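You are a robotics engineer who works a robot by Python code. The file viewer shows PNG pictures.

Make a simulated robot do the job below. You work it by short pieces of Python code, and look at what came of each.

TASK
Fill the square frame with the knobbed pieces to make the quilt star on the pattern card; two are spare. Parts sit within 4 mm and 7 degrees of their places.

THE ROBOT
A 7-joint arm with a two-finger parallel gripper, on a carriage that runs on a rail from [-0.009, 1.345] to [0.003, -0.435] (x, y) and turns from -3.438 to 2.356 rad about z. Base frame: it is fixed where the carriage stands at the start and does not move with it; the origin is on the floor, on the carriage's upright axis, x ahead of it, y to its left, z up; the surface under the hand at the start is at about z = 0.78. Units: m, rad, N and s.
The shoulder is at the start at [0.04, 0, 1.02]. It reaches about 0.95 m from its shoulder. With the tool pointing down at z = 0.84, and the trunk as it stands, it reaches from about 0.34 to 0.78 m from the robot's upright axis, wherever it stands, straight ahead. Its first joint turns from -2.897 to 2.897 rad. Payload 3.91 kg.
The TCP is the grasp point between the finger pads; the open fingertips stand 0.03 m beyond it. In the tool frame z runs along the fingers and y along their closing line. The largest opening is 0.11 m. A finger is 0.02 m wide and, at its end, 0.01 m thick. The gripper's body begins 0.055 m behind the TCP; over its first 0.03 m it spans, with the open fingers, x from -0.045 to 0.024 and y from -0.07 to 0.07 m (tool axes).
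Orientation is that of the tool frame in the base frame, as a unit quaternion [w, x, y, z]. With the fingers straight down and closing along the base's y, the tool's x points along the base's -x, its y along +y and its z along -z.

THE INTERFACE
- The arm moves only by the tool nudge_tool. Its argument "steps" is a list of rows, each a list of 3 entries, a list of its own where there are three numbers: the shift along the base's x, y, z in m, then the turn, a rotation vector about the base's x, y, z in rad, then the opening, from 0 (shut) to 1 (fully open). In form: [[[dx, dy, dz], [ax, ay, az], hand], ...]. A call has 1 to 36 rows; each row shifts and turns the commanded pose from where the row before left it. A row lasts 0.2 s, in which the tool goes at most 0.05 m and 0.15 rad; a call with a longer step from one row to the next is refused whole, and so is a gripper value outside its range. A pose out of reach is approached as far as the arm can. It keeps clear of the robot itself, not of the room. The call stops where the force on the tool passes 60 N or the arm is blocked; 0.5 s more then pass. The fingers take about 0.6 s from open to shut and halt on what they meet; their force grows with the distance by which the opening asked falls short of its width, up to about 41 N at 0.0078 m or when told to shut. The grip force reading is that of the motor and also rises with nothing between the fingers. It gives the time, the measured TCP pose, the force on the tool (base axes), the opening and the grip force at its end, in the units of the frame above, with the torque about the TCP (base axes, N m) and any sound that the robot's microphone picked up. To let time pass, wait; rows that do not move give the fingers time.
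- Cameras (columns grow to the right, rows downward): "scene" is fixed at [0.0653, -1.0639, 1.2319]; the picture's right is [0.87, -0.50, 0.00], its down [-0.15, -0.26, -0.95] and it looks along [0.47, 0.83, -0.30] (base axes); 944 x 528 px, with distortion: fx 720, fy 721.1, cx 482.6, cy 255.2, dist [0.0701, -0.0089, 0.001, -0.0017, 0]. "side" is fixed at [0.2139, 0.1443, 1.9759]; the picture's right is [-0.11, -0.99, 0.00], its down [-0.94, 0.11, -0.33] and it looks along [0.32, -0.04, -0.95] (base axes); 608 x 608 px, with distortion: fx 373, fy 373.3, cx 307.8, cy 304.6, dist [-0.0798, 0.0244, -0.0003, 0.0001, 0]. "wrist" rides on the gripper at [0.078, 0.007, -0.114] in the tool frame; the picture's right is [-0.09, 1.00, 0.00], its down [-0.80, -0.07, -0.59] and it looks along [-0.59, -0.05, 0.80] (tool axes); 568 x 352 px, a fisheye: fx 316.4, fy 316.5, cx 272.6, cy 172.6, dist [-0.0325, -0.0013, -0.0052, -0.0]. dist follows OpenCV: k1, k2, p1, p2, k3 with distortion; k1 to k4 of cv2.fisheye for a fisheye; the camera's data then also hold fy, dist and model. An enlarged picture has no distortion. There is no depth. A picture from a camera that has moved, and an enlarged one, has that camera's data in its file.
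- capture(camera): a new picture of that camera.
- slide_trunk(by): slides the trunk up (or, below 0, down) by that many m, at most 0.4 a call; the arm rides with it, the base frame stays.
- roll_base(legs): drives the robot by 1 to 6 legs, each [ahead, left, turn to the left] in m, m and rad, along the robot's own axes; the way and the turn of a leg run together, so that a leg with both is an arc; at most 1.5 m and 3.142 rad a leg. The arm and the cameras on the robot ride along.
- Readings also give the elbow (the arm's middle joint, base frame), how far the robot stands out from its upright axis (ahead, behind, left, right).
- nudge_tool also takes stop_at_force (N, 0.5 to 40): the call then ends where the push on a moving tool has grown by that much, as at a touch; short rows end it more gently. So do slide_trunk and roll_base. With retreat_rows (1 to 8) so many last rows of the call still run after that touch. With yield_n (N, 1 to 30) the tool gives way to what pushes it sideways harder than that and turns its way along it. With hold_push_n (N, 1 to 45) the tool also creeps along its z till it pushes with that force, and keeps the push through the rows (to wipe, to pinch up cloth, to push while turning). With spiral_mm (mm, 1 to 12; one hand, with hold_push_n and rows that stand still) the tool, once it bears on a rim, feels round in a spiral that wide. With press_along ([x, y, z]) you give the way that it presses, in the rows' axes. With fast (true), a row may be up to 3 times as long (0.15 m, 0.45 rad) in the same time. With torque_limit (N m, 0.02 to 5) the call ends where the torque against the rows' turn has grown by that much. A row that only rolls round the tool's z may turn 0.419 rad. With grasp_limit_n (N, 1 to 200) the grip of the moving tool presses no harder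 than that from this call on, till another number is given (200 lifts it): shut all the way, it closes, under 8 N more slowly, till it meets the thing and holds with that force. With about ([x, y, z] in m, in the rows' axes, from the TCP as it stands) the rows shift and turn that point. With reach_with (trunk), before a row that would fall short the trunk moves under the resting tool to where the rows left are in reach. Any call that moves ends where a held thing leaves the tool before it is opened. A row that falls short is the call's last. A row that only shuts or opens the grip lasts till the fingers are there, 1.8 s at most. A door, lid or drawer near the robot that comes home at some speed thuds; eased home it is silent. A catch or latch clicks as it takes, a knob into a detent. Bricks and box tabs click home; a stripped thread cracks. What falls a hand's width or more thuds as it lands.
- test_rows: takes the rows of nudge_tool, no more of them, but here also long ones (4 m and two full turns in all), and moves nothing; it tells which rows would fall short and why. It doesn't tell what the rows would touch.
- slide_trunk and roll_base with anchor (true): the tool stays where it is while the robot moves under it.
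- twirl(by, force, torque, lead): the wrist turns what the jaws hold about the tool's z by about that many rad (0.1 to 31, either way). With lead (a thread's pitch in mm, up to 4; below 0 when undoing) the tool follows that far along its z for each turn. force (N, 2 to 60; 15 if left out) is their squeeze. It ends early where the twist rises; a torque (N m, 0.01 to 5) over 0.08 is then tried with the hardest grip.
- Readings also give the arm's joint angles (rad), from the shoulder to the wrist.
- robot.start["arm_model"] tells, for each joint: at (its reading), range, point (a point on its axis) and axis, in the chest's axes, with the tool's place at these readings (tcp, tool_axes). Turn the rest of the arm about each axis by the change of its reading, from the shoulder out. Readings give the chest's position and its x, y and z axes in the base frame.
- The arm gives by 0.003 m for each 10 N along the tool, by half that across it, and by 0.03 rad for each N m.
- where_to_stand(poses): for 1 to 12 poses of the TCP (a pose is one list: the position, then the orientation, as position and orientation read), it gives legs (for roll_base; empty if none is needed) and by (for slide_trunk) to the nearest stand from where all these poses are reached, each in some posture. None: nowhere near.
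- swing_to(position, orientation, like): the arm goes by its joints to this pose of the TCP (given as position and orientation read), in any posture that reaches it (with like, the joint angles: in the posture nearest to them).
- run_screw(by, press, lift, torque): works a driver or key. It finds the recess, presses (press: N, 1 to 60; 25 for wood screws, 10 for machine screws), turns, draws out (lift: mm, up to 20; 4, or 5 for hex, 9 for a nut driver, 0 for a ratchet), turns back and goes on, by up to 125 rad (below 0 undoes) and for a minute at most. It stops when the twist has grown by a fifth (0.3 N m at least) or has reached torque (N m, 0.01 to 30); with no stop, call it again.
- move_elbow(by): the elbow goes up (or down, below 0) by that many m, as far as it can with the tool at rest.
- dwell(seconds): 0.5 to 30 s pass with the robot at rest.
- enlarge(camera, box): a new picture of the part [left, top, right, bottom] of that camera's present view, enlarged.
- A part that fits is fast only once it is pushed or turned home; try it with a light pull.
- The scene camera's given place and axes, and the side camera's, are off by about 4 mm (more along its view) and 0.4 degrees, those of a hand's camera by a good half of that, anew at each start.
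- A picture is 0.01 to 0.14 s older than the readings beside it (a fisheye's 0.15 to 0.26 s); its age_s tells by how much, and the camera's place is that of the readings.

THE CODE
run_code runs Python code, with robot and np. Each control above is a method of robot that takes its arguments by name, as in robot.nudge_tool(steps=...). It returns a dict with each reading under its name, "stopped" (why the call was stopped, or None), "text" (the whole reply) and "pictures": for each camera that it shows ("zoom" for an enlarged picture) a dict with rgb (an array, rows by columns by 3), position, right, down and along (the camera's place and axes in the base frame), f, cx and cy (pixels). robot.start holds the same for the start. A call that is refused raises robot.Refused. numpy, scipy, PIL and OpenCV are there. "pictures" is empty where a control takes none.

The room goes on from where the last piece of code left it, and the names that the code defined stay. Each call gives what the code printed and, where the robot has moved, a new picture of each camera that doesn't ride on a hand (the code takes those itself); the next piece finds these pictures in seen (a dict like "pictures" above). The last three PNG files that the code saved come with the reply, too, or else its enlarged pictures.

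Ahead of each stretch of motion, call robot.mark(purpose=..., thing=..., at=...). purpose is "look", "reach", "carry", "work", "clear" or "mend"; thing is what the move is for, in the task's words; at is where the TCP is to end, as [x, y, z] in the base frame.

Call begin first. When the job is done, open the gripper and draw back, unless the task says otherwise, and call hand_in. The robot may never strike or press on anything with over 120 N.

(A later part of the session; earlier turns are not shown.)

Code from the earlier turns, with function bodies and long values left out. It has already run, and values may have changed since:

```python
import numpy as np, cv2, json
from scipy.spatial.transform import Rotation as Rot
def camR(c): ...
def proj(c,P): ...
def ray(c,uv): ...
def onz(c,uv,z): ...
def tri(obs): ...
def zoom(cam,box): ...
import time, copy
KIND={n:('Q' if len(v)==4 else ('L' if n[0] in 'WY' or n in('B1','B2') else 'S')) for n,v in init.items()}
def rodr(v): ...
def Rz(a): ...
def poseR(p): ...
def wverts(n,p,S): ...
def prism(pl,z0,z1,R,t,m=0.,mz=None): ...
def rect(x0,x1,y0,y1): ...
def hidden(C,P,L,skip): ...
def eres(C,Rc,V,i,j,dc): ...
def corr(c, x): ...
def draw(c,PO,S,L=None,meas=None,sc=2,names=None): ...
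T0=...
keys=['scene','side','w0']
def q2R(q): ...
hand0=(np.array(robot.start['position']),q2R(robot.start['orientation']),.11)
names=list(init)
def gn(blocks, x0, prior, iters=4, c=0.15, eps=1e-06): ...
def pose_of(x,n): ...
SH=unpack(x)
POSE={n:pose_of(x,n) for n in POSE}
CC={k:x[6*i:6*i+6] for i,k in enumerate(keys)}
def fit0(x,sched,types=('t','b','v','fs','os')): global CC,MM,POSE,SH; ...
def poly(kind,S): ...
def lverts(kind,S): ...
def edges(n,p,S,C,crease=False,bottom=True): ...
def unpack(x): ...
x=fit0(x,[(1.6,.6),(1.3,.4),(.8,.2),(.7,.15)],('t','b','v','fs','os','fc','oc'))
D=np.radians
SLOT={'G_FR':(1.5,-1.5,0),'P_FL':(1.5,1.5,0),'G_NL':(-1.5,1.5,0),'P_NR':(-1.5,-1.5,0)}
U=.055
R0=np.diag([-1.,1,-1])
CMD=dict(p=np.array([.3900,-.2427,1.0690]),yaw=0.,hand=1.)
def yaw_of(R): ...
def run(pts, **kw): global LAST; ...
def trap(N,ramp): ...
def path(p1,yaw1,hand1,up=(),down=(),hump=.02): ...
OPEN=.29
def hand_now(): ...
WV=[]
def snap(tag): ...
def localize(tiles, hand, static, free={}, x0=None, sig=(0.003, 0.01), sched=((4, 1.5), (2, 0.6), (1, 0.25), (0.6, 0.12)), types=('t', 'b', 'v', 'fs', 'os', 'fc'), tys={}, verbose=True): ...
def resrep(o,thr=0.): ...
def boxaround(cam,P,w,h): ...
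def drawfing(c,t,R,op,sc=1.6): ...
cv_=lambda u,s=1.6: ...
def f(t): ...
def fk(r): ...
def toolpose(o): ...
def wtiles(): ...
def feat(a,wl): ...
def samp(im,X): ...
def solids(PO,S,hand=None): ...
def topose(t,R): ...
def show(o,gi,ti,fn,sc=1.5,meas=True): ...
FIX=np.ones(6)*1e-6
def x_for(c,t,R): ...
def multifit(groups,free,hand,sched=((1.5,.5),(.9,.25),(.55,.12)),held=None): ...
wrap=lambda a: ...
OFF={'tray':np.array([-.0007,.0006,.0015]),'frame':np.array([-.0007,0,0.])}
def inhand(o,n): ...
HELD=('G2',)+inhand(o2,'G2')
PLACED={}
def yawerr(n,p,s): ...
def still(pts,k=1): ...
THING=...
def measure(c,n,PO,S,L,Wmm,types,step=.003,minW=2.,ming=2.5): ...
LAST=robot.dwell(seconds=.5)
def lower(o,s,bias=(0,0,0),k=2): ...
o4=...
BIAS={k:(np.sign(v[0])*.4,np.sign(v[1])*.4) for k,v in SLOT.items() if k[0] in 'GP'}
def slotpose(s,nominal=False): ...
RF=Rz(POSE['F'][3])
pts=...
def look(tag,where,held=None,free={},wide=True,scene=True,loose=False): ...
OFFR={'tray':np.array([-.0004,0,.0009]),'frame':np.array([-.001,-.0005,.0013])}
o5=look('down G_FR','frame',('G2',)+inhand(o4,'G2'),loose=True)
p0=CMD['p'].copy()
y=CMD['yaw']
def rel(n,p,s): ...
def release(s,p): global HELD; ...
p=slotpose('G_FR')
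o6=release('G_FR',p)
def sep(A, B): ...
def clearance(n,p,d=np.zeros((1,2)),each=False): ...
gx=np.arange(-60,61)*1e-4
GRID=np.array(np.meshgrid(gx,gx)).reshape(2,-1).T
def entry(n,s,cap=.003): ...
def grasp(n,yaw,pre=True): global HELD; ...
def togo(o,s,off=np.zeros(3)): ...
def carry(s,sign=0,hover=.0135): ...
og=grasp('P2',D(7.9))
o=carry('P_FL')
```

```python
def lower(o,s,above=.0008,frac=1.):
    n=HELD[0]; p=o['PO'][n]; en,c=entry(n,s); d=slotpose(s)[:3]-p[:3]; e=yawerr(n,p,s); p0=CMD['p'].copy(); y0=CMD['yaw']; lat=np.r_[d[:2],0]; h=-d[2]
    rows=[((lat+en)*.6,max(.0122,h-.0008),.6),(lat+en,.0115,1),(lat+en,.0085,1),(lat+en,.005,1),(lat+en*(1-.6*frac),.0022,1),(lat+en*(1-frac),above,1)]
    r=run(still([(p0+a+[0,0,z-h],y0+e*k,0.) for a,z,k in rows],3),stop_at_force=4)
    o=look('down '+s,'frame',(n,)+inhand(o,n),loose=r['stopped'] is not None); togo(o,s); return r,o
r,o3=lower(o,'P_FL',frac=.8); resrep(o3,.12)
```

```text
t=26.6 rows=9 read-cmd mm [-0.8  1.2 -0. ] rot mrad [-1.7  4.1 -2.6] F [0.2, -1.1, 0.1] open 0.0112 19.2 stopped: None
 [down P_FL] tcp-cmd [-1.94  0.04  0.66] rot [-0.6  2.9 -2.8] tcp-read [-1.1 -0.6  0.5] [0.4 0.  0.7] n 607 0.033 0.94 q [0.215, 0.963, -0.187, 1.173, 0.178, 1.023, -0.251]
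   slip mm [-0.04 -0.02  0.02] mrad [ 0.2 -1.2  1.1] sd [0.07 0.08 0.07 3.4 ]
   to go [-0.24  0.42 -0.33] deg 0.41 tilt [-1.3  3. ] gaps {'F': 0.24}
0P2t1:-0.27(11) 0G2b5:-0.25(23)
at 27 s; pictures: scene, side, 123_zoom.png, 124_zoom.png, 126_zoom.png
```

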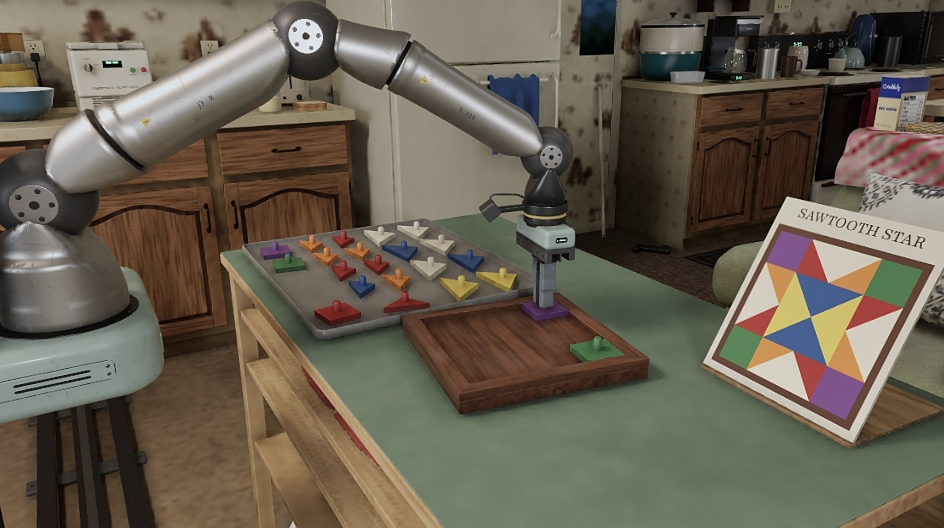

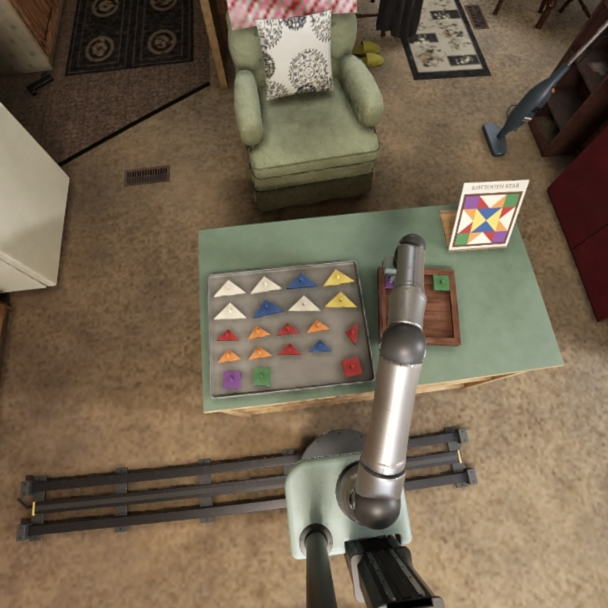

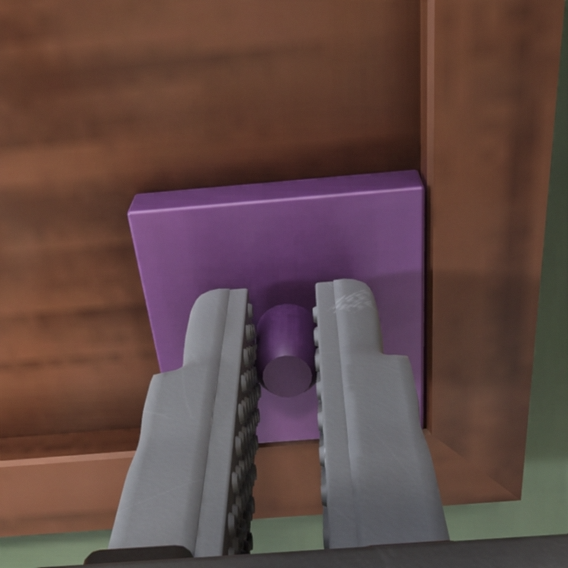

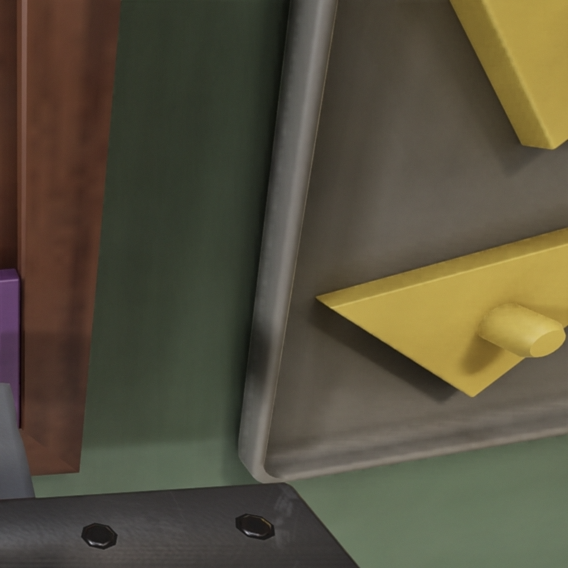

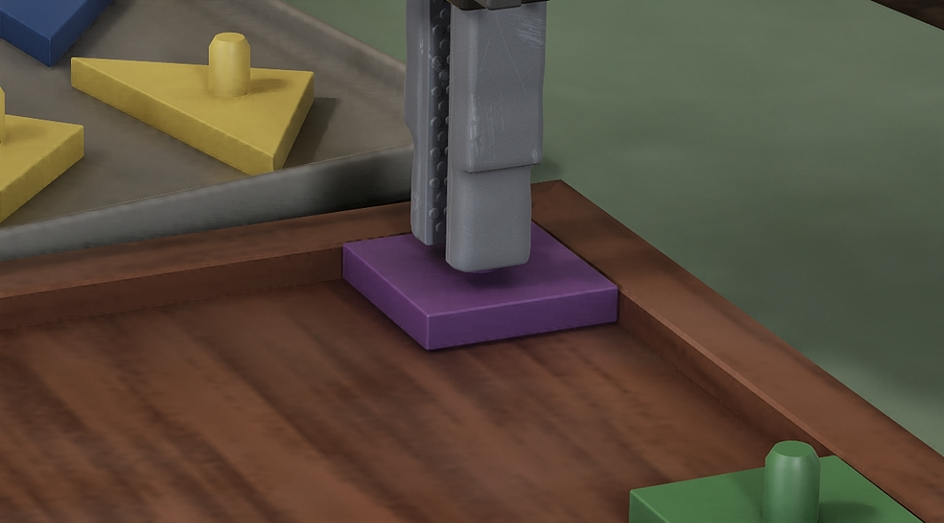

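```python
o6=release('P_FL',o3['PO']['P2'])
OFF['tray']=np.array([-.002,-.0002,.0022]); OFF['frame']=np.array([-.0025,-.001,.0009])
og=grasp('P1',D(-5.5)); resrep(og,.15)
o=carry('P_NR'); resrep(o,.15)
def okfit(o): return o['inl']>.85 and o['hsd'][:3].max()<.0003
assert okfit(o)
r,o3=lower(o,'P_NR',frac=.8); resrep(o3,.15)
show(o3,0,1,'a.png',1.,False)
```

```text
t=27.2 rows=1 read-cmd mm [-0.8  1.2 -0. ] rot mrad [-1.7  4.1 -2.6] F [-0.3, -1.0, 0.7] open 0.0321 0.1 stopped: None
 [let go P_FL] tcp-cmd [-1.93 -0.1   0.7 ] rot [-0.6  2.8 -2.8] tcp-read [-1.5 -0.7  0.2] [0.8 1.1 0.5] n 552 0.03 0.96 q [0.215, 0.963, -0.187, 1.171, 0.178, 1.023, -0.251]
   PLACED P2 P_FL off nominal XYZ mm, deg, tilt mrad [ 0.65 -0.11 -0.02 -0.38 -1.66 -0.88]
t=31.6 rows=20 read-cmd mm [-0.9 -0.7 -0.8] rot mrad [-2.2 -3.9 -0. ] F [-0.6, 0.0, -0.2] open 0.0321 0.1 stopped: None
t=33.0 rows=1 read-cmd mm [-0.8  0.1 -0.7] rot mrad [-2.2 -3.9 -0. ] F [0.7, -0.3, 0.1] open 0.011 19.3 stopped: None
 [grip P1] tcp-cmd [-1.76 -0.58  1.13] rot [ 0.6 -3.3 -0.1] tcp-read [-1.2 -0.3  1.4] [ 1.8  0.4 -0.4] n 242 0.028 1.0 q [-0.864, 0.651, -0.098, 1.852, 0.094, 0.641, 0.806]
   moved [-0.2 -0.3 -0.1  3.4  2.2 -0.4] in tool [ 0.51 -0.04 32.55]
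0P1v7:0.19(4)
   entry [2.7 1.9 0. ] clear 3.0 yaw -9.2
t=38.1 rows=25 read-cmd mm [-2.   0.3  1. ] rot mrad [-3.8  2.3  4. ] F [0.1, -0.3, -0.3] open 0.011 19.5 stopped: None
 [hover P_NR] tcp-cmd [-2.14 -0.65  1.24] rot [-3.9  1.9  5.1] tcp-read [-0.6 -0.1  0.4] [1.3 0.4 0.8] n 446 0.019 0.89 q [0.44, 0.717, -0.304, 1.651, 0.267, 0.812, -0.702]
   slip mm [ 0.09 -0.   -0.06] mrad [1.2 0.4 1.1] sd [0.08 0.08 0.08 3.56]
   to go [ -0.21  -0.23 -13.9 ] deg -0.23 tilt [-3.2  5.3] gaps {'F': 3.1}
0P1t1:-0.16(13) 1P1t0:0.37(19) 1P1b6:-0.37(23)
t=40.1 rows=9 read-cmd mm [-1.5 -0.1 -0.7] rot mrad [-2.   0.2 -1.9] F [-0.3, -0.1, -0.1] open 0.011 19.4 stopped: None
 [down P_NR] tcp-cmd [-2.57 -0.44  0.38] rot [-2.4  0.8  0.4] tcp-read [-0.9 -0.3  1.4] [0.6 0.  1.1] n 287 0.012 0.96 q [0.449, 0.738, -0.297, 1.662, 0.278, 0.782, -0.707]
   slip mm [ 0.32  0.02 -0.06] mrad [0.4 0.5 0.2] sd [0.19 0.13 0.15 5.99]
   to go [ 0.17 -0.72 -0.01] deg 0.28 tilt [-2.1  4.8] gaps {'F': 0.26}
at 40 s; pictures: scene, side, a.png
```

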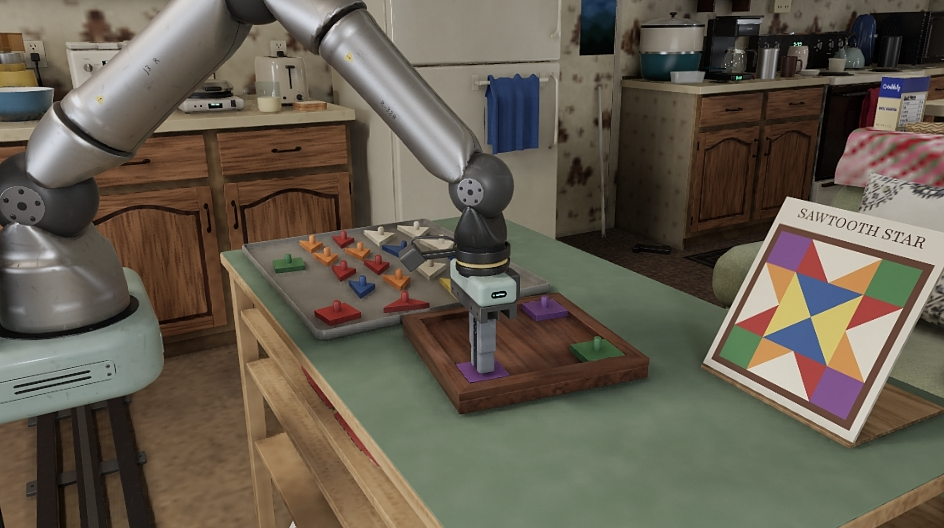

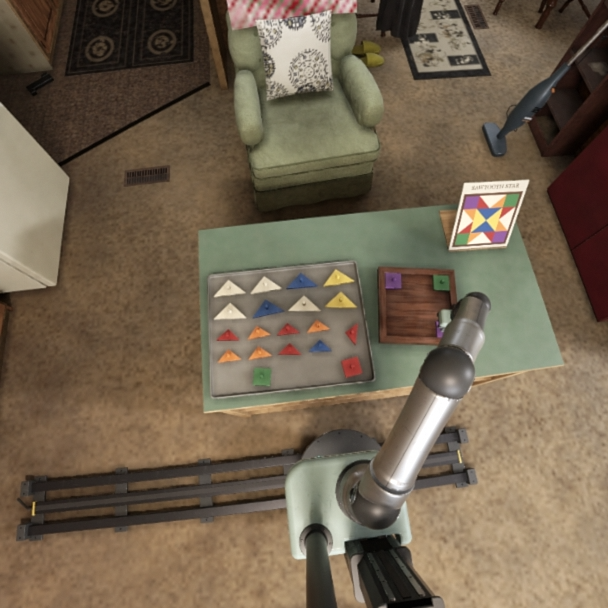

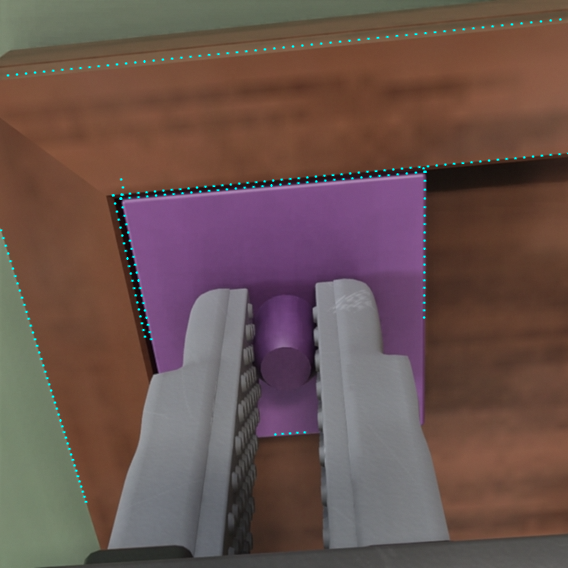

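```python
def survey(loose=False,update=True,verbose=True):
    ts_=[corr(zoom('side',[368,256,469,357]),CC['side'])]
    tc_=[corr(zoom('scene',[x_,y_,x_+157,y_+88]),CC['scene']) for x_,y_ in [(395,285),(500,282),(420,330),(500,322)]]
    fr={n:(POSE[n].copy(),np.array([.001,.001,.002,.02,.03,.03] if loose else [.0004,.0004,1e-5,.008,1e-5,1e-5])) for n in PLACED}
    fr['F']=(POSE['F'].copy(),np.array([.001,.001,1e-5,.01,1e-6,1e-6]))
    o=multifit([dict(tiles=ts_,x=np.zeros(6),sig=FIX,objs=list(fr),w=1.3),dict(tiles=tc_,x=np.zeros(6),sig=FIX,objs=list(fr))],fr,hand_now(),((1.2,.4),(.8,.25),(.55,.15)))
    print(' survey n',o['n'],o['med'],o['inl'],'frame moved',np.round((o['PO']['F']-POSE['F'])[[0,1,3]]*1000,2))
    for n,s in PLACED.items():
        dd=(o['PO'][n]-POSE[n])[[0,1,3]]*1000
        if verbose or abs(dd[:2]).max()>.25: print('   ',n,s,rel(n,o['PO'][n],s)[:(6 if loose else 4)],'change',np.round(dd,2))
        if update: POSE[n]=np.r_[o['PO'][n][:2],POSE[n][2],o['PO'][n][3],0,0]
    return o
o6=release('P_NR',o3['PO']['P1'])
og=grasp('G1',D(-9)); resrep(og,.15)
osv=survey()
o=carry('G_NL'); resrep(o,.15)
assert okfit(o)
r,o3=lower(o,'G_NL',frac=.9,above=.001); resrep(o3,.15)
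show(osv,0,0,'b.png',1.3,False);show(o3,0,1,'a.png',1.,False)
```

```text
t=40.7 rows=1 read-cmd mm [-1.6 -0.1 -0.7] rot mrad [-2.   0.2 -1.9] F [0.8, -0.3, -0.2] open 0.0321 0.1 stopped: None
 [let go P_NR] tcp-cmd [-2.67 -0.43  0.32] rot [-2.   0.6  0.2] tcp-read [-1.  -0.3  1.3] [ 1.1 -0.2  0.9] n 247 0.014 0.91 q [0.449, 0.738, -0.297, 1.662, 0.278, 0.782, -0.707]
   PLACED P1 P_NR off nominal XYZ mm, deg, tilt mrad [-0.34  0.24 -0.02 -0.51 -3.58  3.43]
t=45.1 rows=20 read-cmd mm [-2.4  0.1 -3.1] rot mrad [-0.3 -4.   2.9] F [-1.3, 0.5, 0.3] open 0.0321 0.1 stopped: None
t=46.4 rows=1 read-cmd mm [-2.2  0.1 -3. ] rot mrad [-0.3 -4.   2.9] F [-0.7, 0.5, -0.8] open 0.0112 17.4 stopped: None
 [grip G1] tcp-cmd [-3.69 -0.21 -1.12] rot [ 0.6 -3.3  1.4] tcp-read [-1.6 -0.3  1.4] [0.3 0.6 0.1] n 195 0.041 0.98 q [-0.757, 0.55, -0.14, 2.075, 0.143, 0.522, 0.67]
   moved [ 0.1 -0.3 -0.2  6.3  2.7 -0.7] in tool [-1.74 -0.05 30.35]
0G1v7:0.19(4)
 survey n 1894 0.043 0.92 frame moved [ 0.04  0.03 -0.07]
    G2 G_FR [-0.46 -0.65 -0.   -0.39] change [-0.    0.02  2.35]
    P2 P_FL [ 0.68 -0.26 -0.   -0.28] change [ 0.01 -0.15  1.79]
    P1 P_NR [-0.88  0.38 -0.   -0.3 ] change [-0.51  0.23  3.6 ]
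   entry [ 1.9 -2.7  0. ] clear 3.0 yaw -9.5
t=50.5 rows=20 read-cmd mm [-1.3  0.1 -0. ] rot mrad [ 2.  -0.2  3.1] F [0.7, -0.4, -0.3] open 0.0112 19.4 stopped: None
 [hover G_NL] tcp-cmd [-2.98 -0.23  0.31] rot [ 3.2 -0.5  1.7] tcp-read [-1.5 -0.2  0.8] [0.6 0.7 0.8] n 633 0.063 0.88 q [0.157, 0.602, -0.274, 1.881, 0.248, 0.691, -0.412]
   slip mm [ 0.1   0.09 -0.09] mrad [ 1.9  0.5 -2.1] sd [0.08 0.09 0.08 3.77]
   to go [  0.55  -0.97 -13.  ] deg -0.22 tilt [3.6 3. ] gaps {'F': 2.08}
0B1b4:-0.18(19) 0P1t0:-0.60(23) 0P1b5:-0.21(21) 0G1t0:-0.23(4) 0G1t1:-0.17(12) 1G1b6:-0.27(23)
t=52.5 rows=9 read-cmd mm [-1.8  0.1  0.3] rot mrad [ 2.  -0.2  6.9] F [-0.7, -1.2, -0.7] open 0.0112 18.9 stopped: None
 [down G_NL] tcp-cmd [-2.78  0.34  1.17] rot [ 3.4 -0.3  5.4] tcp-read [-1.6 -0.3  1. ] [0.1 1.9 0.5] n 489 0.042 0.87 q [0.159, 0.62, -0.265, 1.888, 0.257, 0.665, -0.415]
   slip mm [ 0.01 -0.12  0.03] mrad [ 0.3 -1.1  3.9] sd [0.13 0.1  0.09 5.38]
   to go [-0.36 -0.19 -1.82] deg 0.01 tilt [3.3 2.1] gaps {'F': 0.43}
0P1t0:-0.52(23) 0P1b5:-0.22(21) 0G1t0:-0.24(4) 0G1t1:-0.26(11)
at 53 s; pictures: scene, side, b.png, a.png
```

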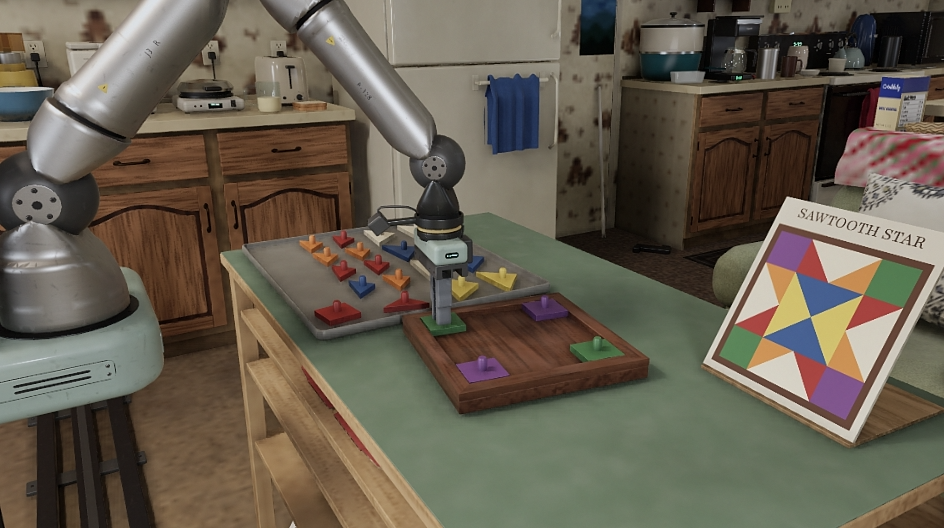

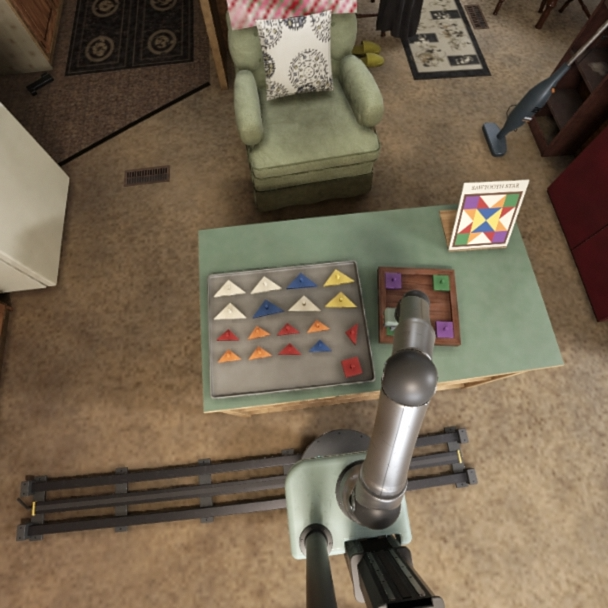

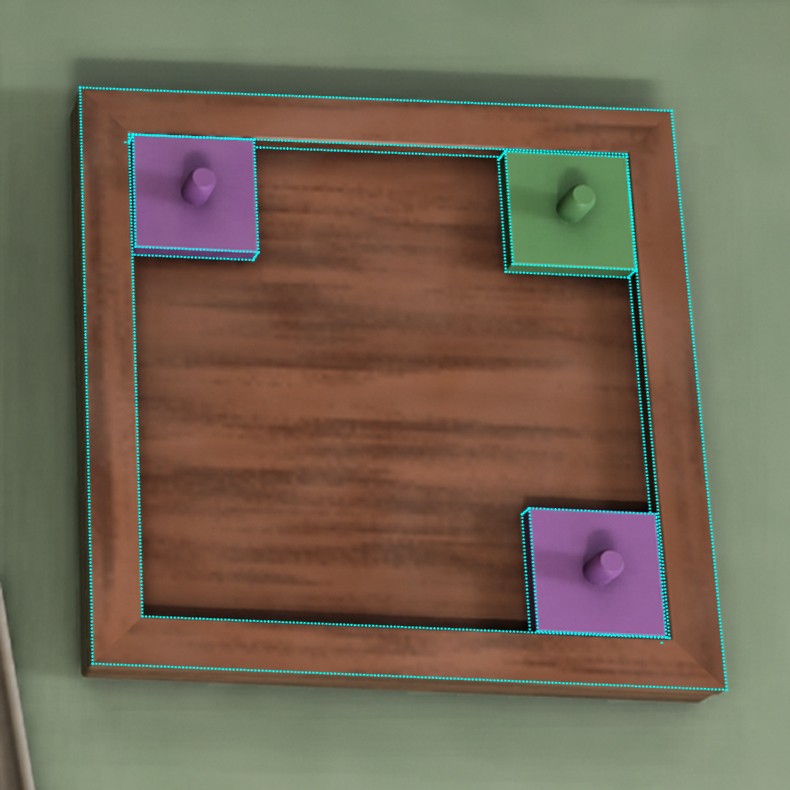

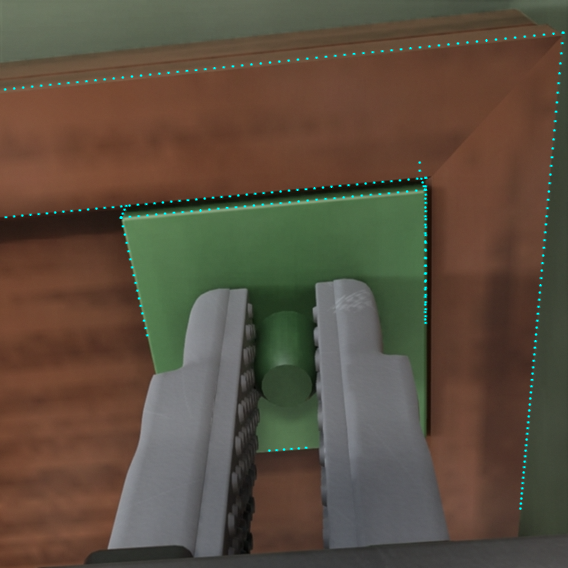

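```python
def settle(o,s,gain=.6):
    n=HELD[0]; p=o['PO'][n].copy(); d=slotpose(s)[:3]-p[:3]
    if d[2]<-.0008 or np.linalg.norm(d[:2])>.0009:
        m=np.r_[d[:2]*gain,min(0,d[2]+.0003)]; run([(CMD['p']+m,CMD['yaw'],0.)],stop_at_force=5); p[:3]+=m
    return p
o6=release('G_NL',settle(o3,'G_NL'))
_measure=measure; RB=[.0005]
def measure(c,n,PO,S,L,Wmm,types,**kw):
    out=_measure(c,n,PO,S,L,Wmm,types,**kw)
    if n=='F' or not out: return out
    V=wverts(n,PO[n],S); Rc=camR(c); C=c['position']; res=[]
    for n_,i,j,ty,q,dc in out:
        if ty=='v': continue
        d=dc@Rc; e=V[j]-V[i]; nw=np.cross(e,d); nw/=np.linalg.norm(nw,axis=1)[:,None]; nw*=np.sign(nw[0]@(V[i]-PO[n][:3]))
        b=RB[0]*(abs(nw[:,2])+np.sqrt(1-nw[:,2]**2)-1); rng=(V[i][2]-C[2])/d[:,2]; d=d+nw*(b/rng)[:,None]
        res.append((n_,i,j,ty,q,d@Rc.T))
    return res
print([(i,v['tag']) for i,v in enumerate(WV)])
TRAY0={n:pose_of(x,n) for n in names}
def bundle(views,nit=2):
    P={}; X=[]; SG=[]; PM=[]
    def add(k,val,sg,pm=None):
        if k not in P: P[k]=list(range(len(X),len(X)+len(val))); X.extend(val); SG.extend(sg); PM.extend(val if pm is None else pm)
    sks=['q','HS','HL','h','fi','fo','cz','cw','fd']; add('S',[SH[k] for k in sks],[.002]*9); add('zt',[TRAY0['Rs'][2]],[.002]); add('F',POSE['F'][:4],[1e-5]*4)
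    for k in('scene','side'): add(k,CC[k],[.003]*3+[.005]*3)
    for vi,v in enumerate(views):
        if v['cam'] not in('scene','side'): add(v['cam'],v['x'],[.001]*3+[.002]*3)
        for n,kind in v['objs'].items():
            p=v['PO'][n]
            if kind=='tray': add((n,kind),TRAY0[n][[0,1,3]],[.002,.002,.02])
            elif kind=='placed': add((n,kind),POSE[n][[0,1,3]],[.002,.002,.02])
            elif kind!='F': add((n,kind),p,[.002]*3+[.02,.004,.004])
    x=np.array(X); pm=np.array(PM); ps=np.array(SG)
    def Sof(x): S=dict(SH); S.update(zip(sks,x[P['S']])); return S
    def pof(x,n,kind):
        if kind=='F': return np.r_[x[P['F']],0,0]
        a=x[P[(n,kind)]]
        if kind=='tray': return np.array([a[0],a[1],x[P['zt'][0]],a[2],0,0])
        if kind=='placed': return np.array([a[0],a[1],x[P['F'][2]]-x[8]+x[3],a[2],0,0])
        return a
    for it in range(nit):
        blocks=[];info=[];S=Sof(x)
        for v in views:
            PO=dict(v['PO']); PO.update({n:pof(x,n,k) for n,k in v['objs'].items()}); L=solids(PO,S,v['hand']); ci=P[v['cam']]; ct=[corr(t,x[ci]) for t in v['tiles']]
            for n,k in v['objs'].items():
                ms=[m for t in ct for m in measure(t,n,PO,S,L,.7,('t','b','os','fs','fc')+(('oc',) if v['cam']=='scene' else ()))]
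                if not ms: continue
                def fn(x,ms=ms,n=n,k=k,ci=ci,C0=v['tiles'][0]['position'],Rc0=camR(v['tiles'][0])):
                    V=wverts(n,pof(x,n,k),Sof(x)); c=x[ci]; R=Rc0@rodr(c[3:]).T
                    return np.concatenate([eres(C0+c[:3],R,V,m[1],m[2],m[5]) for m in ms])
                idx=ci+([4,5,6,7]+P['F'] if k=='F' else [{'Q':0,'S':1,'L':2}[KIND[n]],3,8]+P['zt']+P[(n,k)])
                blocks.append((idx,fn,{'side':1.,'scene':.5}.get(v['cam'],.35))); info.append((v['cam'],n,k,ms))
        x,cov,R=gn(blocks,x,(pm,ps),4,.2); print(dict(zip(sks,np.round(x[:9]*1000,2).tolist())),x[9],np.median(abs(np.concatenate(R))))
    st={}
    for (c,n,k,ms),r in zip(info,R):
        o=0
        for m in ms: st.setdefault((c if c in('scene','side') else 'w',m[3]+(str(m[1]) if n=='F' else KIND[n]+str(k)[0])),[]).extend(r[o:o+len(m[4])]); o+=len(m[4])
    print(' '.join(f'{k[0]}.{k[1]}:{np.median(v):.2f}±{np.median(abs(v-np.median(v))):.2f}' for k,v in sorted(st.items())))
    return x,P,Sof(x),pof
BV=[]; PO0=dict(TRAY0,F=POSE['F']); ob0=dict({n:'tray' for n in names},F='F')
for k in keys: BV.append(dict(cam=k,x=CC[k],tiles=T0[k],objs=ob0,PO=PO0,hand=hand0))
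def kinds(PO,tag):
    ob={}
    for n,p in PO.items():
        ob[n]='F' if n=='F' else 'tray' if np.allclose(p,TRAY0[n],atol=1e-7) else 'placed' if (abs(p[4:]).max()==0 or (tag.startswith('let go') and n in PLACED)) else 'h'+tag
    return ob
for i,v in enumerate(WV):
    if i<8 or 'loc' not in v or v['tag']=='down G_FR': continue
    o_=v['loc']; ob=kinds(o_['PO'],v['tag']+str(i))
    BV.append(dict(cam=f'w{i}_',x=o_['x'],tiles=o_['groups'][0]['tiles'],objs=ob,PO=o_['PO'],hand=o_['hand']))
    if 'scene' in v: BV.append(dict(cam='scene',tiles=[v['scene']],objs={n:k for n,k in ob.items() if k not in('tray','F')},PO=o_['PO'],hand=o_['hand']))
uncorr=lambda t,k:dict(t,**{a:T0[k][0][a] for a in('position','right','down','along')})
for g,k in zip(osv['groups'],('side','scene')): BV.append(dict(cam=k,tiles=[uncorr(t,k) for t in g['tiles']],objs={n:'F' if n=='F' else 'placed' for n in g['objs']},PO=osv['PO'],hand=osv['hand']))
t0=time.time(); xb,Pb,Sb,pof=bundle(BV); print(time.time()-t0)
for n,s in PLACED.items(): print(n,rel(n,pof(xb,n,'placed'),s),rel(n,POSE[n],s))
print(xb[Pb['scene']]-CC['scene'],xb[Pb['side']]-CC['side'])
show(o6,0,1,'a.png',1.,False)
```

```text
t=53.1 rows=1 read-cmd mm [-1.8 -0.2 -0.6] rot mrad [ 1.8 -2.2  6.9] F [1.0, -0.2, 0.3] open 0.0112 19.6 stopped: None
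t=53.6 rows=1 read-cmd mm [-2.2 -0.7 -0.6] rot mrad [ 2.  -0.2  6.9] F [-0.1, 0.1, 0.5] open 0.0323 0.0 stopped: None
 [let go G_NL] tcp-cmd [-3.04 -0.6   0.73] rot [3.1 0.2 5.2] tcp-read [-1.1 -0.1  1.2] [0.5 1.4 1.2] n 433 0.051 0.87 q [0.162, 0.623, -0.265, 1.89, 0.257, 0.661, -0.417]
   PLACED G1 G_NL off nominal XYZ mm, deg, tilt mrad [ 0.01  0.43 -0.19 -0.21 -1.49 -1.44]
[(0, 'hover G2'), (1, 'at G2'), (2, 'at G2 b'), (3, 'grip G2'), (4, 'hover G_FR'), (5, 'hover'), (6, 'hover'), (7, 'hover'), (8, 'hover'), (9, 'down G_FR'), (10, 'down G_FR'), (11, 'let go G_FR'), (12, 'grip P2'), (13, 'hover P_FL'), (14, 'down P_FL'), (15, 'let go P_FL'), (16, 'grip P1'), (17, 'hover P_NR'), (18, 'down P_NR'), (19, 'let go P_NR'), (20, 'grip G1'), (21, 'hover G_NL'), (22, 'down G_NL'), (23, 'let go G_NL')]
{'q': 54.13, 'HS': 37.84, 'HL': 53.99, 'h': 9.8, 'fi': 110.56, 'fo': 132.03, 'cz': 1.14, 'cw': 0.96, 'fd': 9.86} 0.7971398620093317 0.034254535840542874
{'q': 54.13, 'HS': 37.83, 'HL': 53.99, 'h': 9.81, 'fi': 110.56, 'fo': 132.03, 'cz': 1.14, 'cw': 0.96, 'fd': 9.86} 0.7971426079705982 0.03399339694134209
scene.bLt:0.00±0.03 scene.bQh:0.00±0.02 scene.bQp:0.03±0.02 scene.bQt:-0.02±0.06 scene.bSt:-0.01±0.03 scene.fc0:-0.03±0.02 scene.fc1:-0.02±0.01 scene.fs15:-0.02±0.02 scene.fs2:0.07±0.06 scene.oc6:0.06±0.03 scene.oc7:-0.02±0.04 scene.os4:-0.01±0.01 scene.os5:0.04±0.02 scene.tLt:0.01±0.02 scene.tQh:0.02±0.03 scene.tQp:0.03±0.04 scene.tQt:-0.01±0.03 scene.tSt:0.01±0.03 side.bLt:-0.01±0.07 side.bQp:0.01±0.06 side.bQt:0.29±0.04 side.bSt:0.00±0.06 side.fc0:0.04±0.03 side.fc3:0.06±0.05 side.fs1:0.07±0.05 side.fs2:-0.22±0.10 side.os4:-0.12±0.06 side.os7:0.04±0.02 side.tLt:-0.00±0.05 side.tQp:-0.06±0.05 side.tQt:0.08±0.07 side.tSt:-0.02±0.04 w.bLt:-0.00±0.02 w.bQh:0.01±0.02 w.bQp:-0.02±0.03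 w.bQt:0.01±0.02 w.bSt:0.00±0.03 w.fc0:0.01±0.01 w.fc1:-0.00±0.02 w.fc3:0.02±0.02 w.fs2:-0.03±0.03 w.os4:-0.01±0.03 w.os5:0.00±0.02 w.os7:0.01±0.01 w.tLt:-0.01±0.02 w.tQh:-0.01±0.02 w.tQp:-0.05±0.04 w.tQt:0.00±0.02 w.tSt:0.01±0.02
11.27980089187622
G2 [-0.38 -0.49 -0.03 -0.44  0.    0.  ] [-0.46 -0.65  0.   -0.39  0.    0.  ]
P2 [ 0.75 -0.02 -0.03 -0.26  0.    0.  ] [ 0.68 -0.26  0.   -0.28  0.    0.  ]
P1 [-0.37  0.46 -0.03 -0.02  0.    0.  ] [-0.88  0.38  0.   -0.3   0.    0.  ]
G1 [-0.02  0.46 -0.03 -0.08  0.    0.  ] [ 0.01  0.43  0.   -0.21  0.    0.  ]
[ 0.0002  0.0001 -0.      0.      0.0001  0.0001] [ 0.0021  0.0006  0.0003 -0.0005  0.0017 -0.0001]
at 54 s; pictures: scene, side, a.png
```

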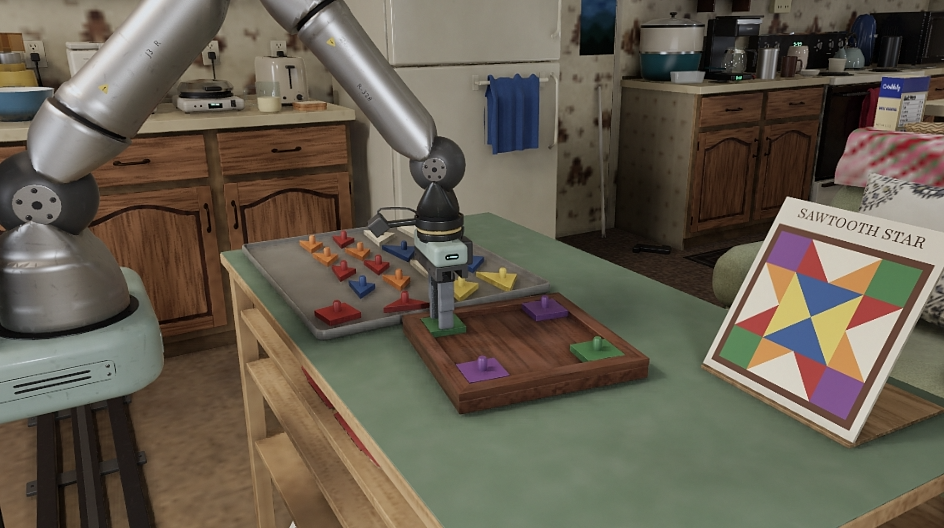

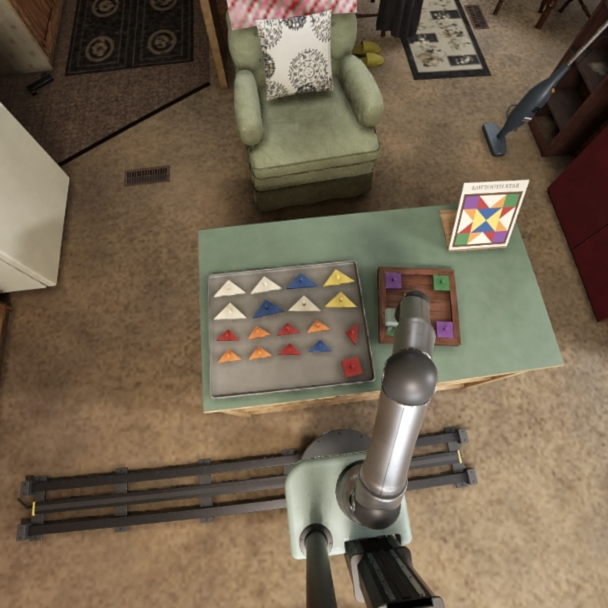

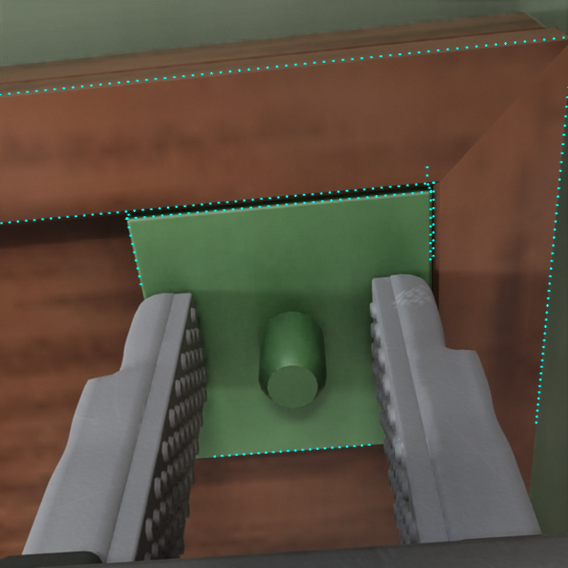

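```python
SH=Sb; CC['scene']=xb[Pb['scene']]; CC['side']=xb[Pb['side']]
for n in names:
    TRAY0[n]=pof(xb,n,'tray'); POSE[n]=pof(xb,n,'placed') if n in PLACED else TRAY0[n].copy()
for k in BIAS: BIAS[k]=tuple(np.array(BIAS[k])*.85)
OFF['tray']=np.array([-.0026,-.0002,.0009]); OFF['frame']=np.array([-.0026,-.0005,.0009])
def grasp(n,yaw,pre=True):
    global HELD
    tgt=POSE[n][:3]+[0,0,.034]-OFF['tray']
    robot.mark(purpose='reach',thing=THING[n[0]],at=[float(a) for a in tgt])
    pts=path(tgt,yaw,OPEN,up=(.01,.022) if pre else (),down=(.02,.014,.007,.002),hump=.025 if pre else 0.)
    r=run(pts)
    assert r['stopped'] is None and np.abs(np.array(r['position'])-tgt).max()<.004 and abs(r['force'][2])<3, r['text']
    r=run([(CMD['p'],yaw,0.)]); assert .009<r['opening']<.013
    tf=(np.array(r['position'])+fk(r)[0])/2+OFFR['tray']; ay=Rz(yaw)[:,1]; p=POSE[n].copy(); p[:3]+=ay*(ay@(tf-p[:3]))
    o=look('grip '+n,'tray',None,{n:(p,np.array([.002,.002,.0001,.1,.002,.002]))})
    HELD=(n,)+inhand(o,n); print('   moved',np.round((o['PO'][n]-POSE[n])*1000,1),'in tool',np.round(HELD[1]*1000,2)); return o
OFFR={'tray':np.array([-.0012,-.0002,.0012]),'frame':np.array([-.0011,-.0003,.001])}
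og=grasp('W4',D(-42)); resrep(og,.12); show(og,0,1,'a.png',1.)
assert og['inl']>.85
o=carry('W_R'); resrep(o,.12)
show(o,0,1,'b.png',1.); show(o,1,0,'c.png',1.)
```

```text
t=56.9 rows=15 read-cmd mm [-2.9  0.7 -2.2] rot mrad [-1.9  0.7  4.7] F [0.6, 0.4, 0.3] open 0.0323 0.0 stopped: None
t=58.4 rows=1 read-cmd mm [-2.8  0.8 -2.1] rot mrad [-1.9  0.7  4.7] F [-0.3, 0.6, 0.0] open 0.0113 18.8 stopped: None
 [grip W4] tcp-cmd [-3.74  0.13 -0.3 ] rot [-0.2  0.8  3.1] tcp-read [-1.4 -0.7  1.5] [ 0.1 -0.  -0.2] n 520 0.021 1.0 q [-0.415, 0.843, -0.354, 1.515, 0.353, 0.848, 0.665]
   moved [-0.3 -0.4  0.   1.1 -0.   0.1] in tool [-1.12  0.06 32.8 ]
0B1b4:0.12(27)
   entry [-0.3  1.1  0. ] clear 1.34 yaw 44.6
t=62.5 rows=20 read-cmd mm [-1.9  2.2 -0.6] rot mrad [-5.6 -2.3 -0.4] F [-0.1, 0.7, -1.3] open 0.0113 18.8 stopped: None
 [hover W_R] tcp-cmd [-3.47  2.37  0.03] rot [-3.1 -0.   2.9] tcp-read [-1.6  0.6  0.6] [1.1 2.1 3. ] n 582 0.062 0.86 q [0.564, 0.859, -0.068, 1.333, 0.061, 0.948, -1.422]
   slip mm [0.06 0.02 0.12] mrad [-0.2 -0.5  1.1] sd [0.1  0.06 0.08 1.38]
   to go [  0.92  -2.74 -12.51] deg -0.1 tilt [-1.9 -0.1] gaps {'F': 4.13, 'G2': 2.65, 'P1': 0.06}
0P1b4:0.22(45) 0P1t1:-0.17(24) 0Ffc2:0.15(54)
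at 63 s; pictures: scene, side, a.png, b.png, c.png
```

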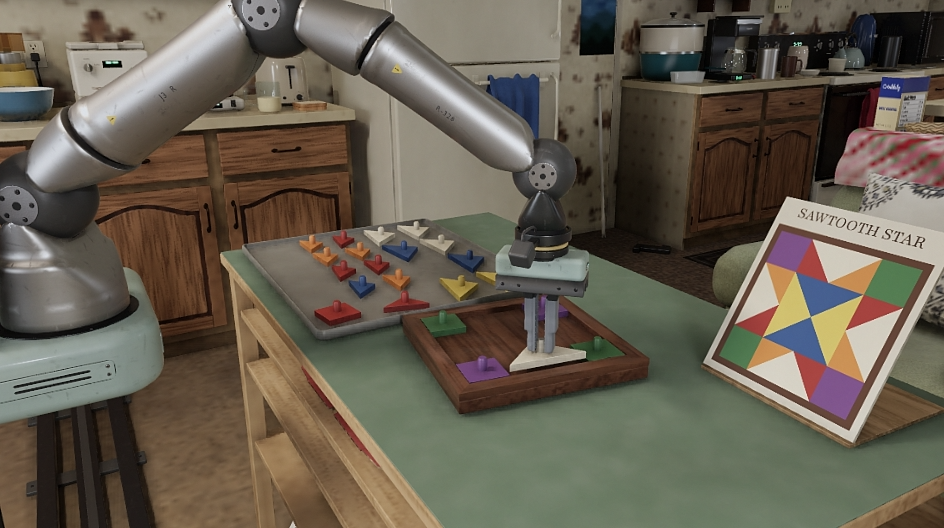

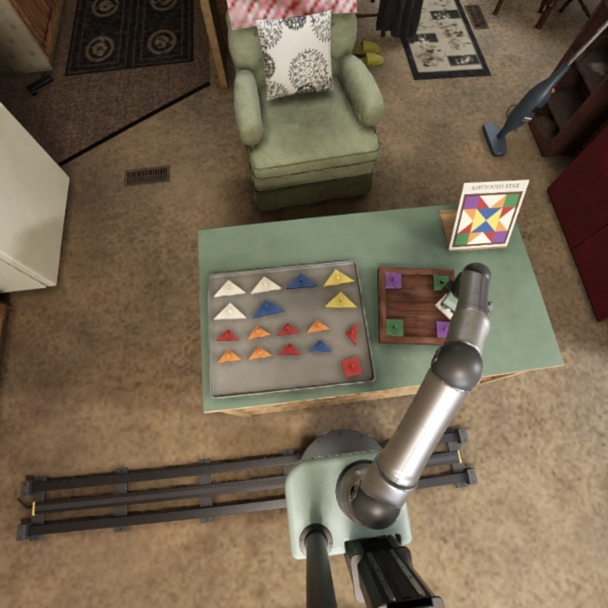

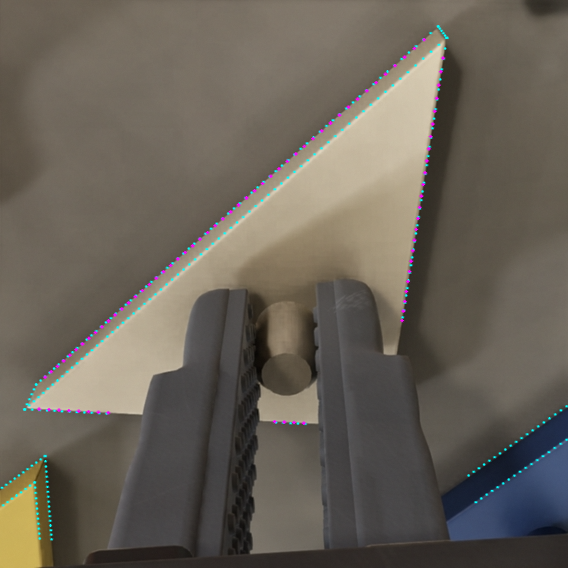

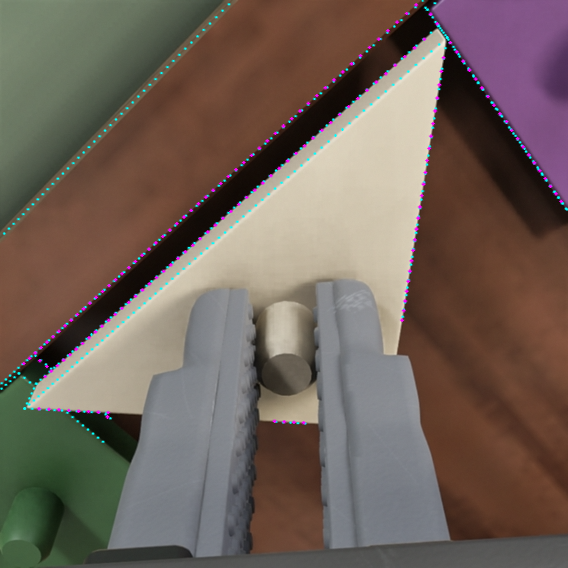

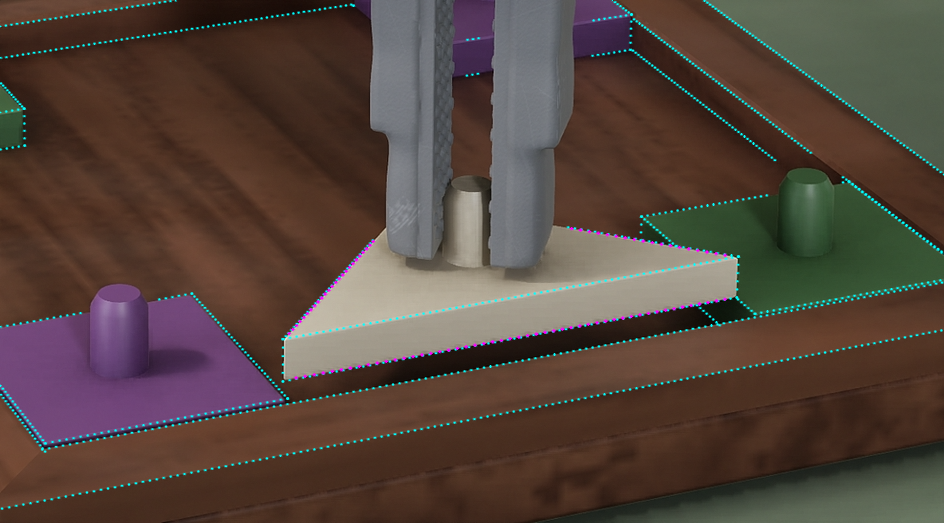

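```python
def nearest_entry(n,s,p,cap=.0025):
    q=slotpose(s); c=np.minimum(clearance(n,q,GRID),cap); k=np.argmax(c-.05*np.linalg.norm(GRID-(p[:2]-q[:2]),axis=1)); return np.r_[GRID[k],0],c[k]
def align(o,s,z=.0118):
    n=HELD[0]; p=o['PO'][n]; en,c=nearest_entry(n,s,p); d=slotpose(s)[:3]+en+[0,0,z]-p[:3]; d[2]=min(d[2],0); e=yawerr(n,p,s)
    e=np.sign(e)*max(0,abs(e)-.004); p0=CMD['p'].copy(); y0=CMD['yaw']
    r=run(still([(p0+d*k,y0+e*k,0.) for k in (.6,1)],3),stop_at_force=3); assert r['stopped'] is None
    o=look('aligned '+s,'frame',(n,)+inhand(o,n)); togo(o,s,en); return o
def insert(o,s,above=.001,frac=.7):
    n=HELD[0]; p=o['PO'][n]; d=slotpose(s)[:3]-p[:3]; h=-d[2]; lat=np.r_[d[:2],0]*frac; p0=CMD['p'].copy(); y=CMD['yaw']
    rows=[(0,(h+.009)/2),(0,.009),(0,.0065),(.25,.004),(.7,.002),(1,above)]
    r=run(still([(p0+lat*k+[0,0,z-h],y,0.) for k,z in rows],3),stop_at_force=3)
    o=look('down '+s,'frame',(n,)+inhand(o,n),loose=r['stopped'] is not None); togo(o,s); return r,o
o=align(o,'W_R')
if clearance(HELD[0],o['PO'][HELD[0]])[0]>.0009:
    r,o3=insert(o,'W_R'); resrep(o3,.15); show(o3,0,1,'a.png',1.,False)
else: show(o,0,1,'a.png',1.,False)
```

```text
t=63.7 rows=5 read-cmd mm [-2.5  1.8  0.1] rot mrad [-5.6 -2.3 -0.4] F [0.1, 0.0, -0.5] open 0.0113 18.8 stopped: None
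 [aligned W_R] tcp-cmd [-4.05  2.08  0.66] rot [-3.6  0.3  2.2] tcp-read [-1.7  0.7  0.7] [1.1 2.9 2.2] n 580 0.061 0.88 q [0.564, 0.862, -0.068, 1.328, 0.061, 0.949, -1.422]
   slip mm [-0.03 -0.02  0.04] mrad [ 0.7 -0.3  0.3] sd [0.1  0.06 0.08 1.4 ]
   to go [  0.56   0.3  -12.38] deg -0.04 tilt [-2.6 -0.6] gaps {'F': 3.76, 'G2': 1.82, 'P1': 0.88}
at 64 s; pictures: scene, side, a.png
```

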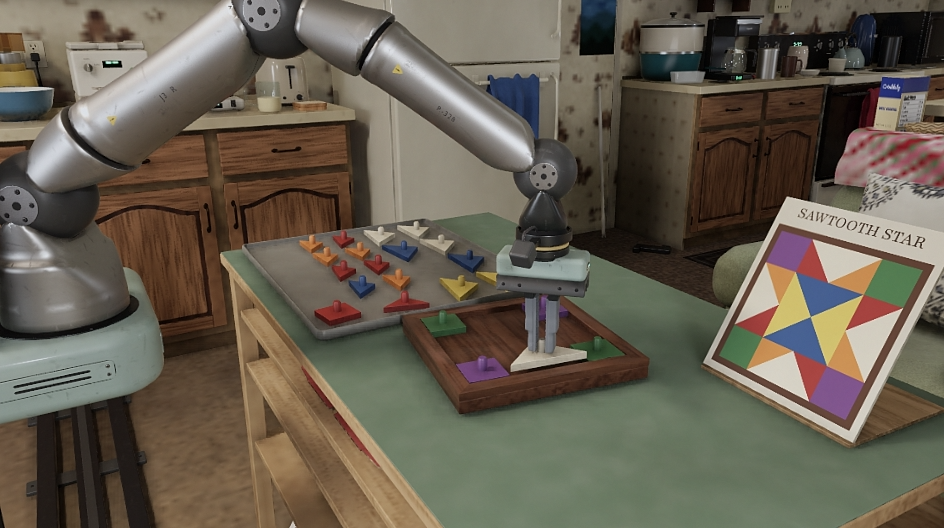

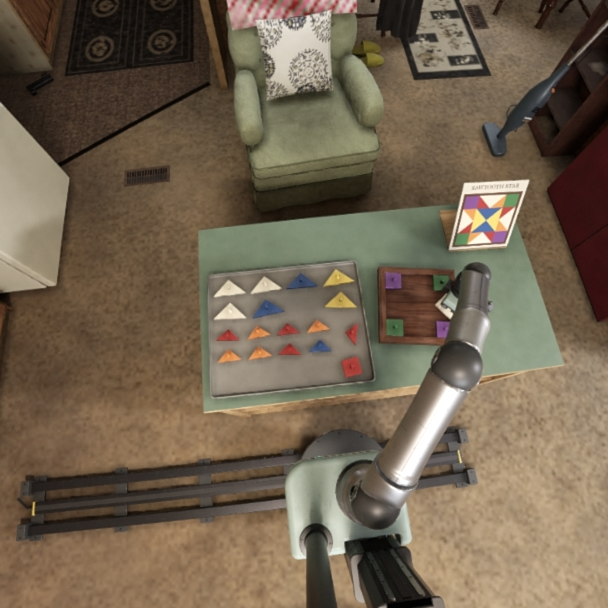

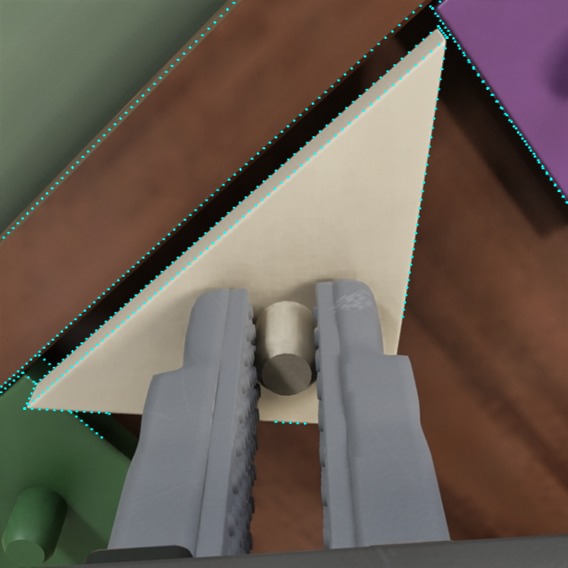

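```python
r,o3=insert(o,'W_R',frac=.8); resrep(o3,.15); show(o3,0,1,'a.png',1.,False)
```

```text
t=65.7 rows=9 read-cmd mm [-1.9  1.1 -1.9] rot mrad [-5.6 -2.3 -0.4] F [-0.1, -0.4, 0.4] open 0.0113 19.0 stopped: None
 [down W_R] tcp-cmd [-3.65  1.03 -0.03] rot [-3.  -1.4 -0.2] tcp-read [-1.8  0.3  1.6] [1.3 0.6 0.6] n 317 0.016 0.91 q [0.569, 0.887, -0.066, 1.318, 0.061, 0.935, -1.424]
   slip mm [-0.1   0.07 -0.02] mrad [ 1.2 -0.3 -0.8] sd [0.18 0.17 0.14 3.04]
   to go [-0.39  0.26 -0.32] deg 0.05 tilt [-2.7 -3.3] gaps {'F': 0.38, 'G2': 0.53, 'P1': 2.29}
0P1t2:-0.39(24) 0Ffs3:-0.49(6)
at 66 s; pictures: scene, side, a.png
```

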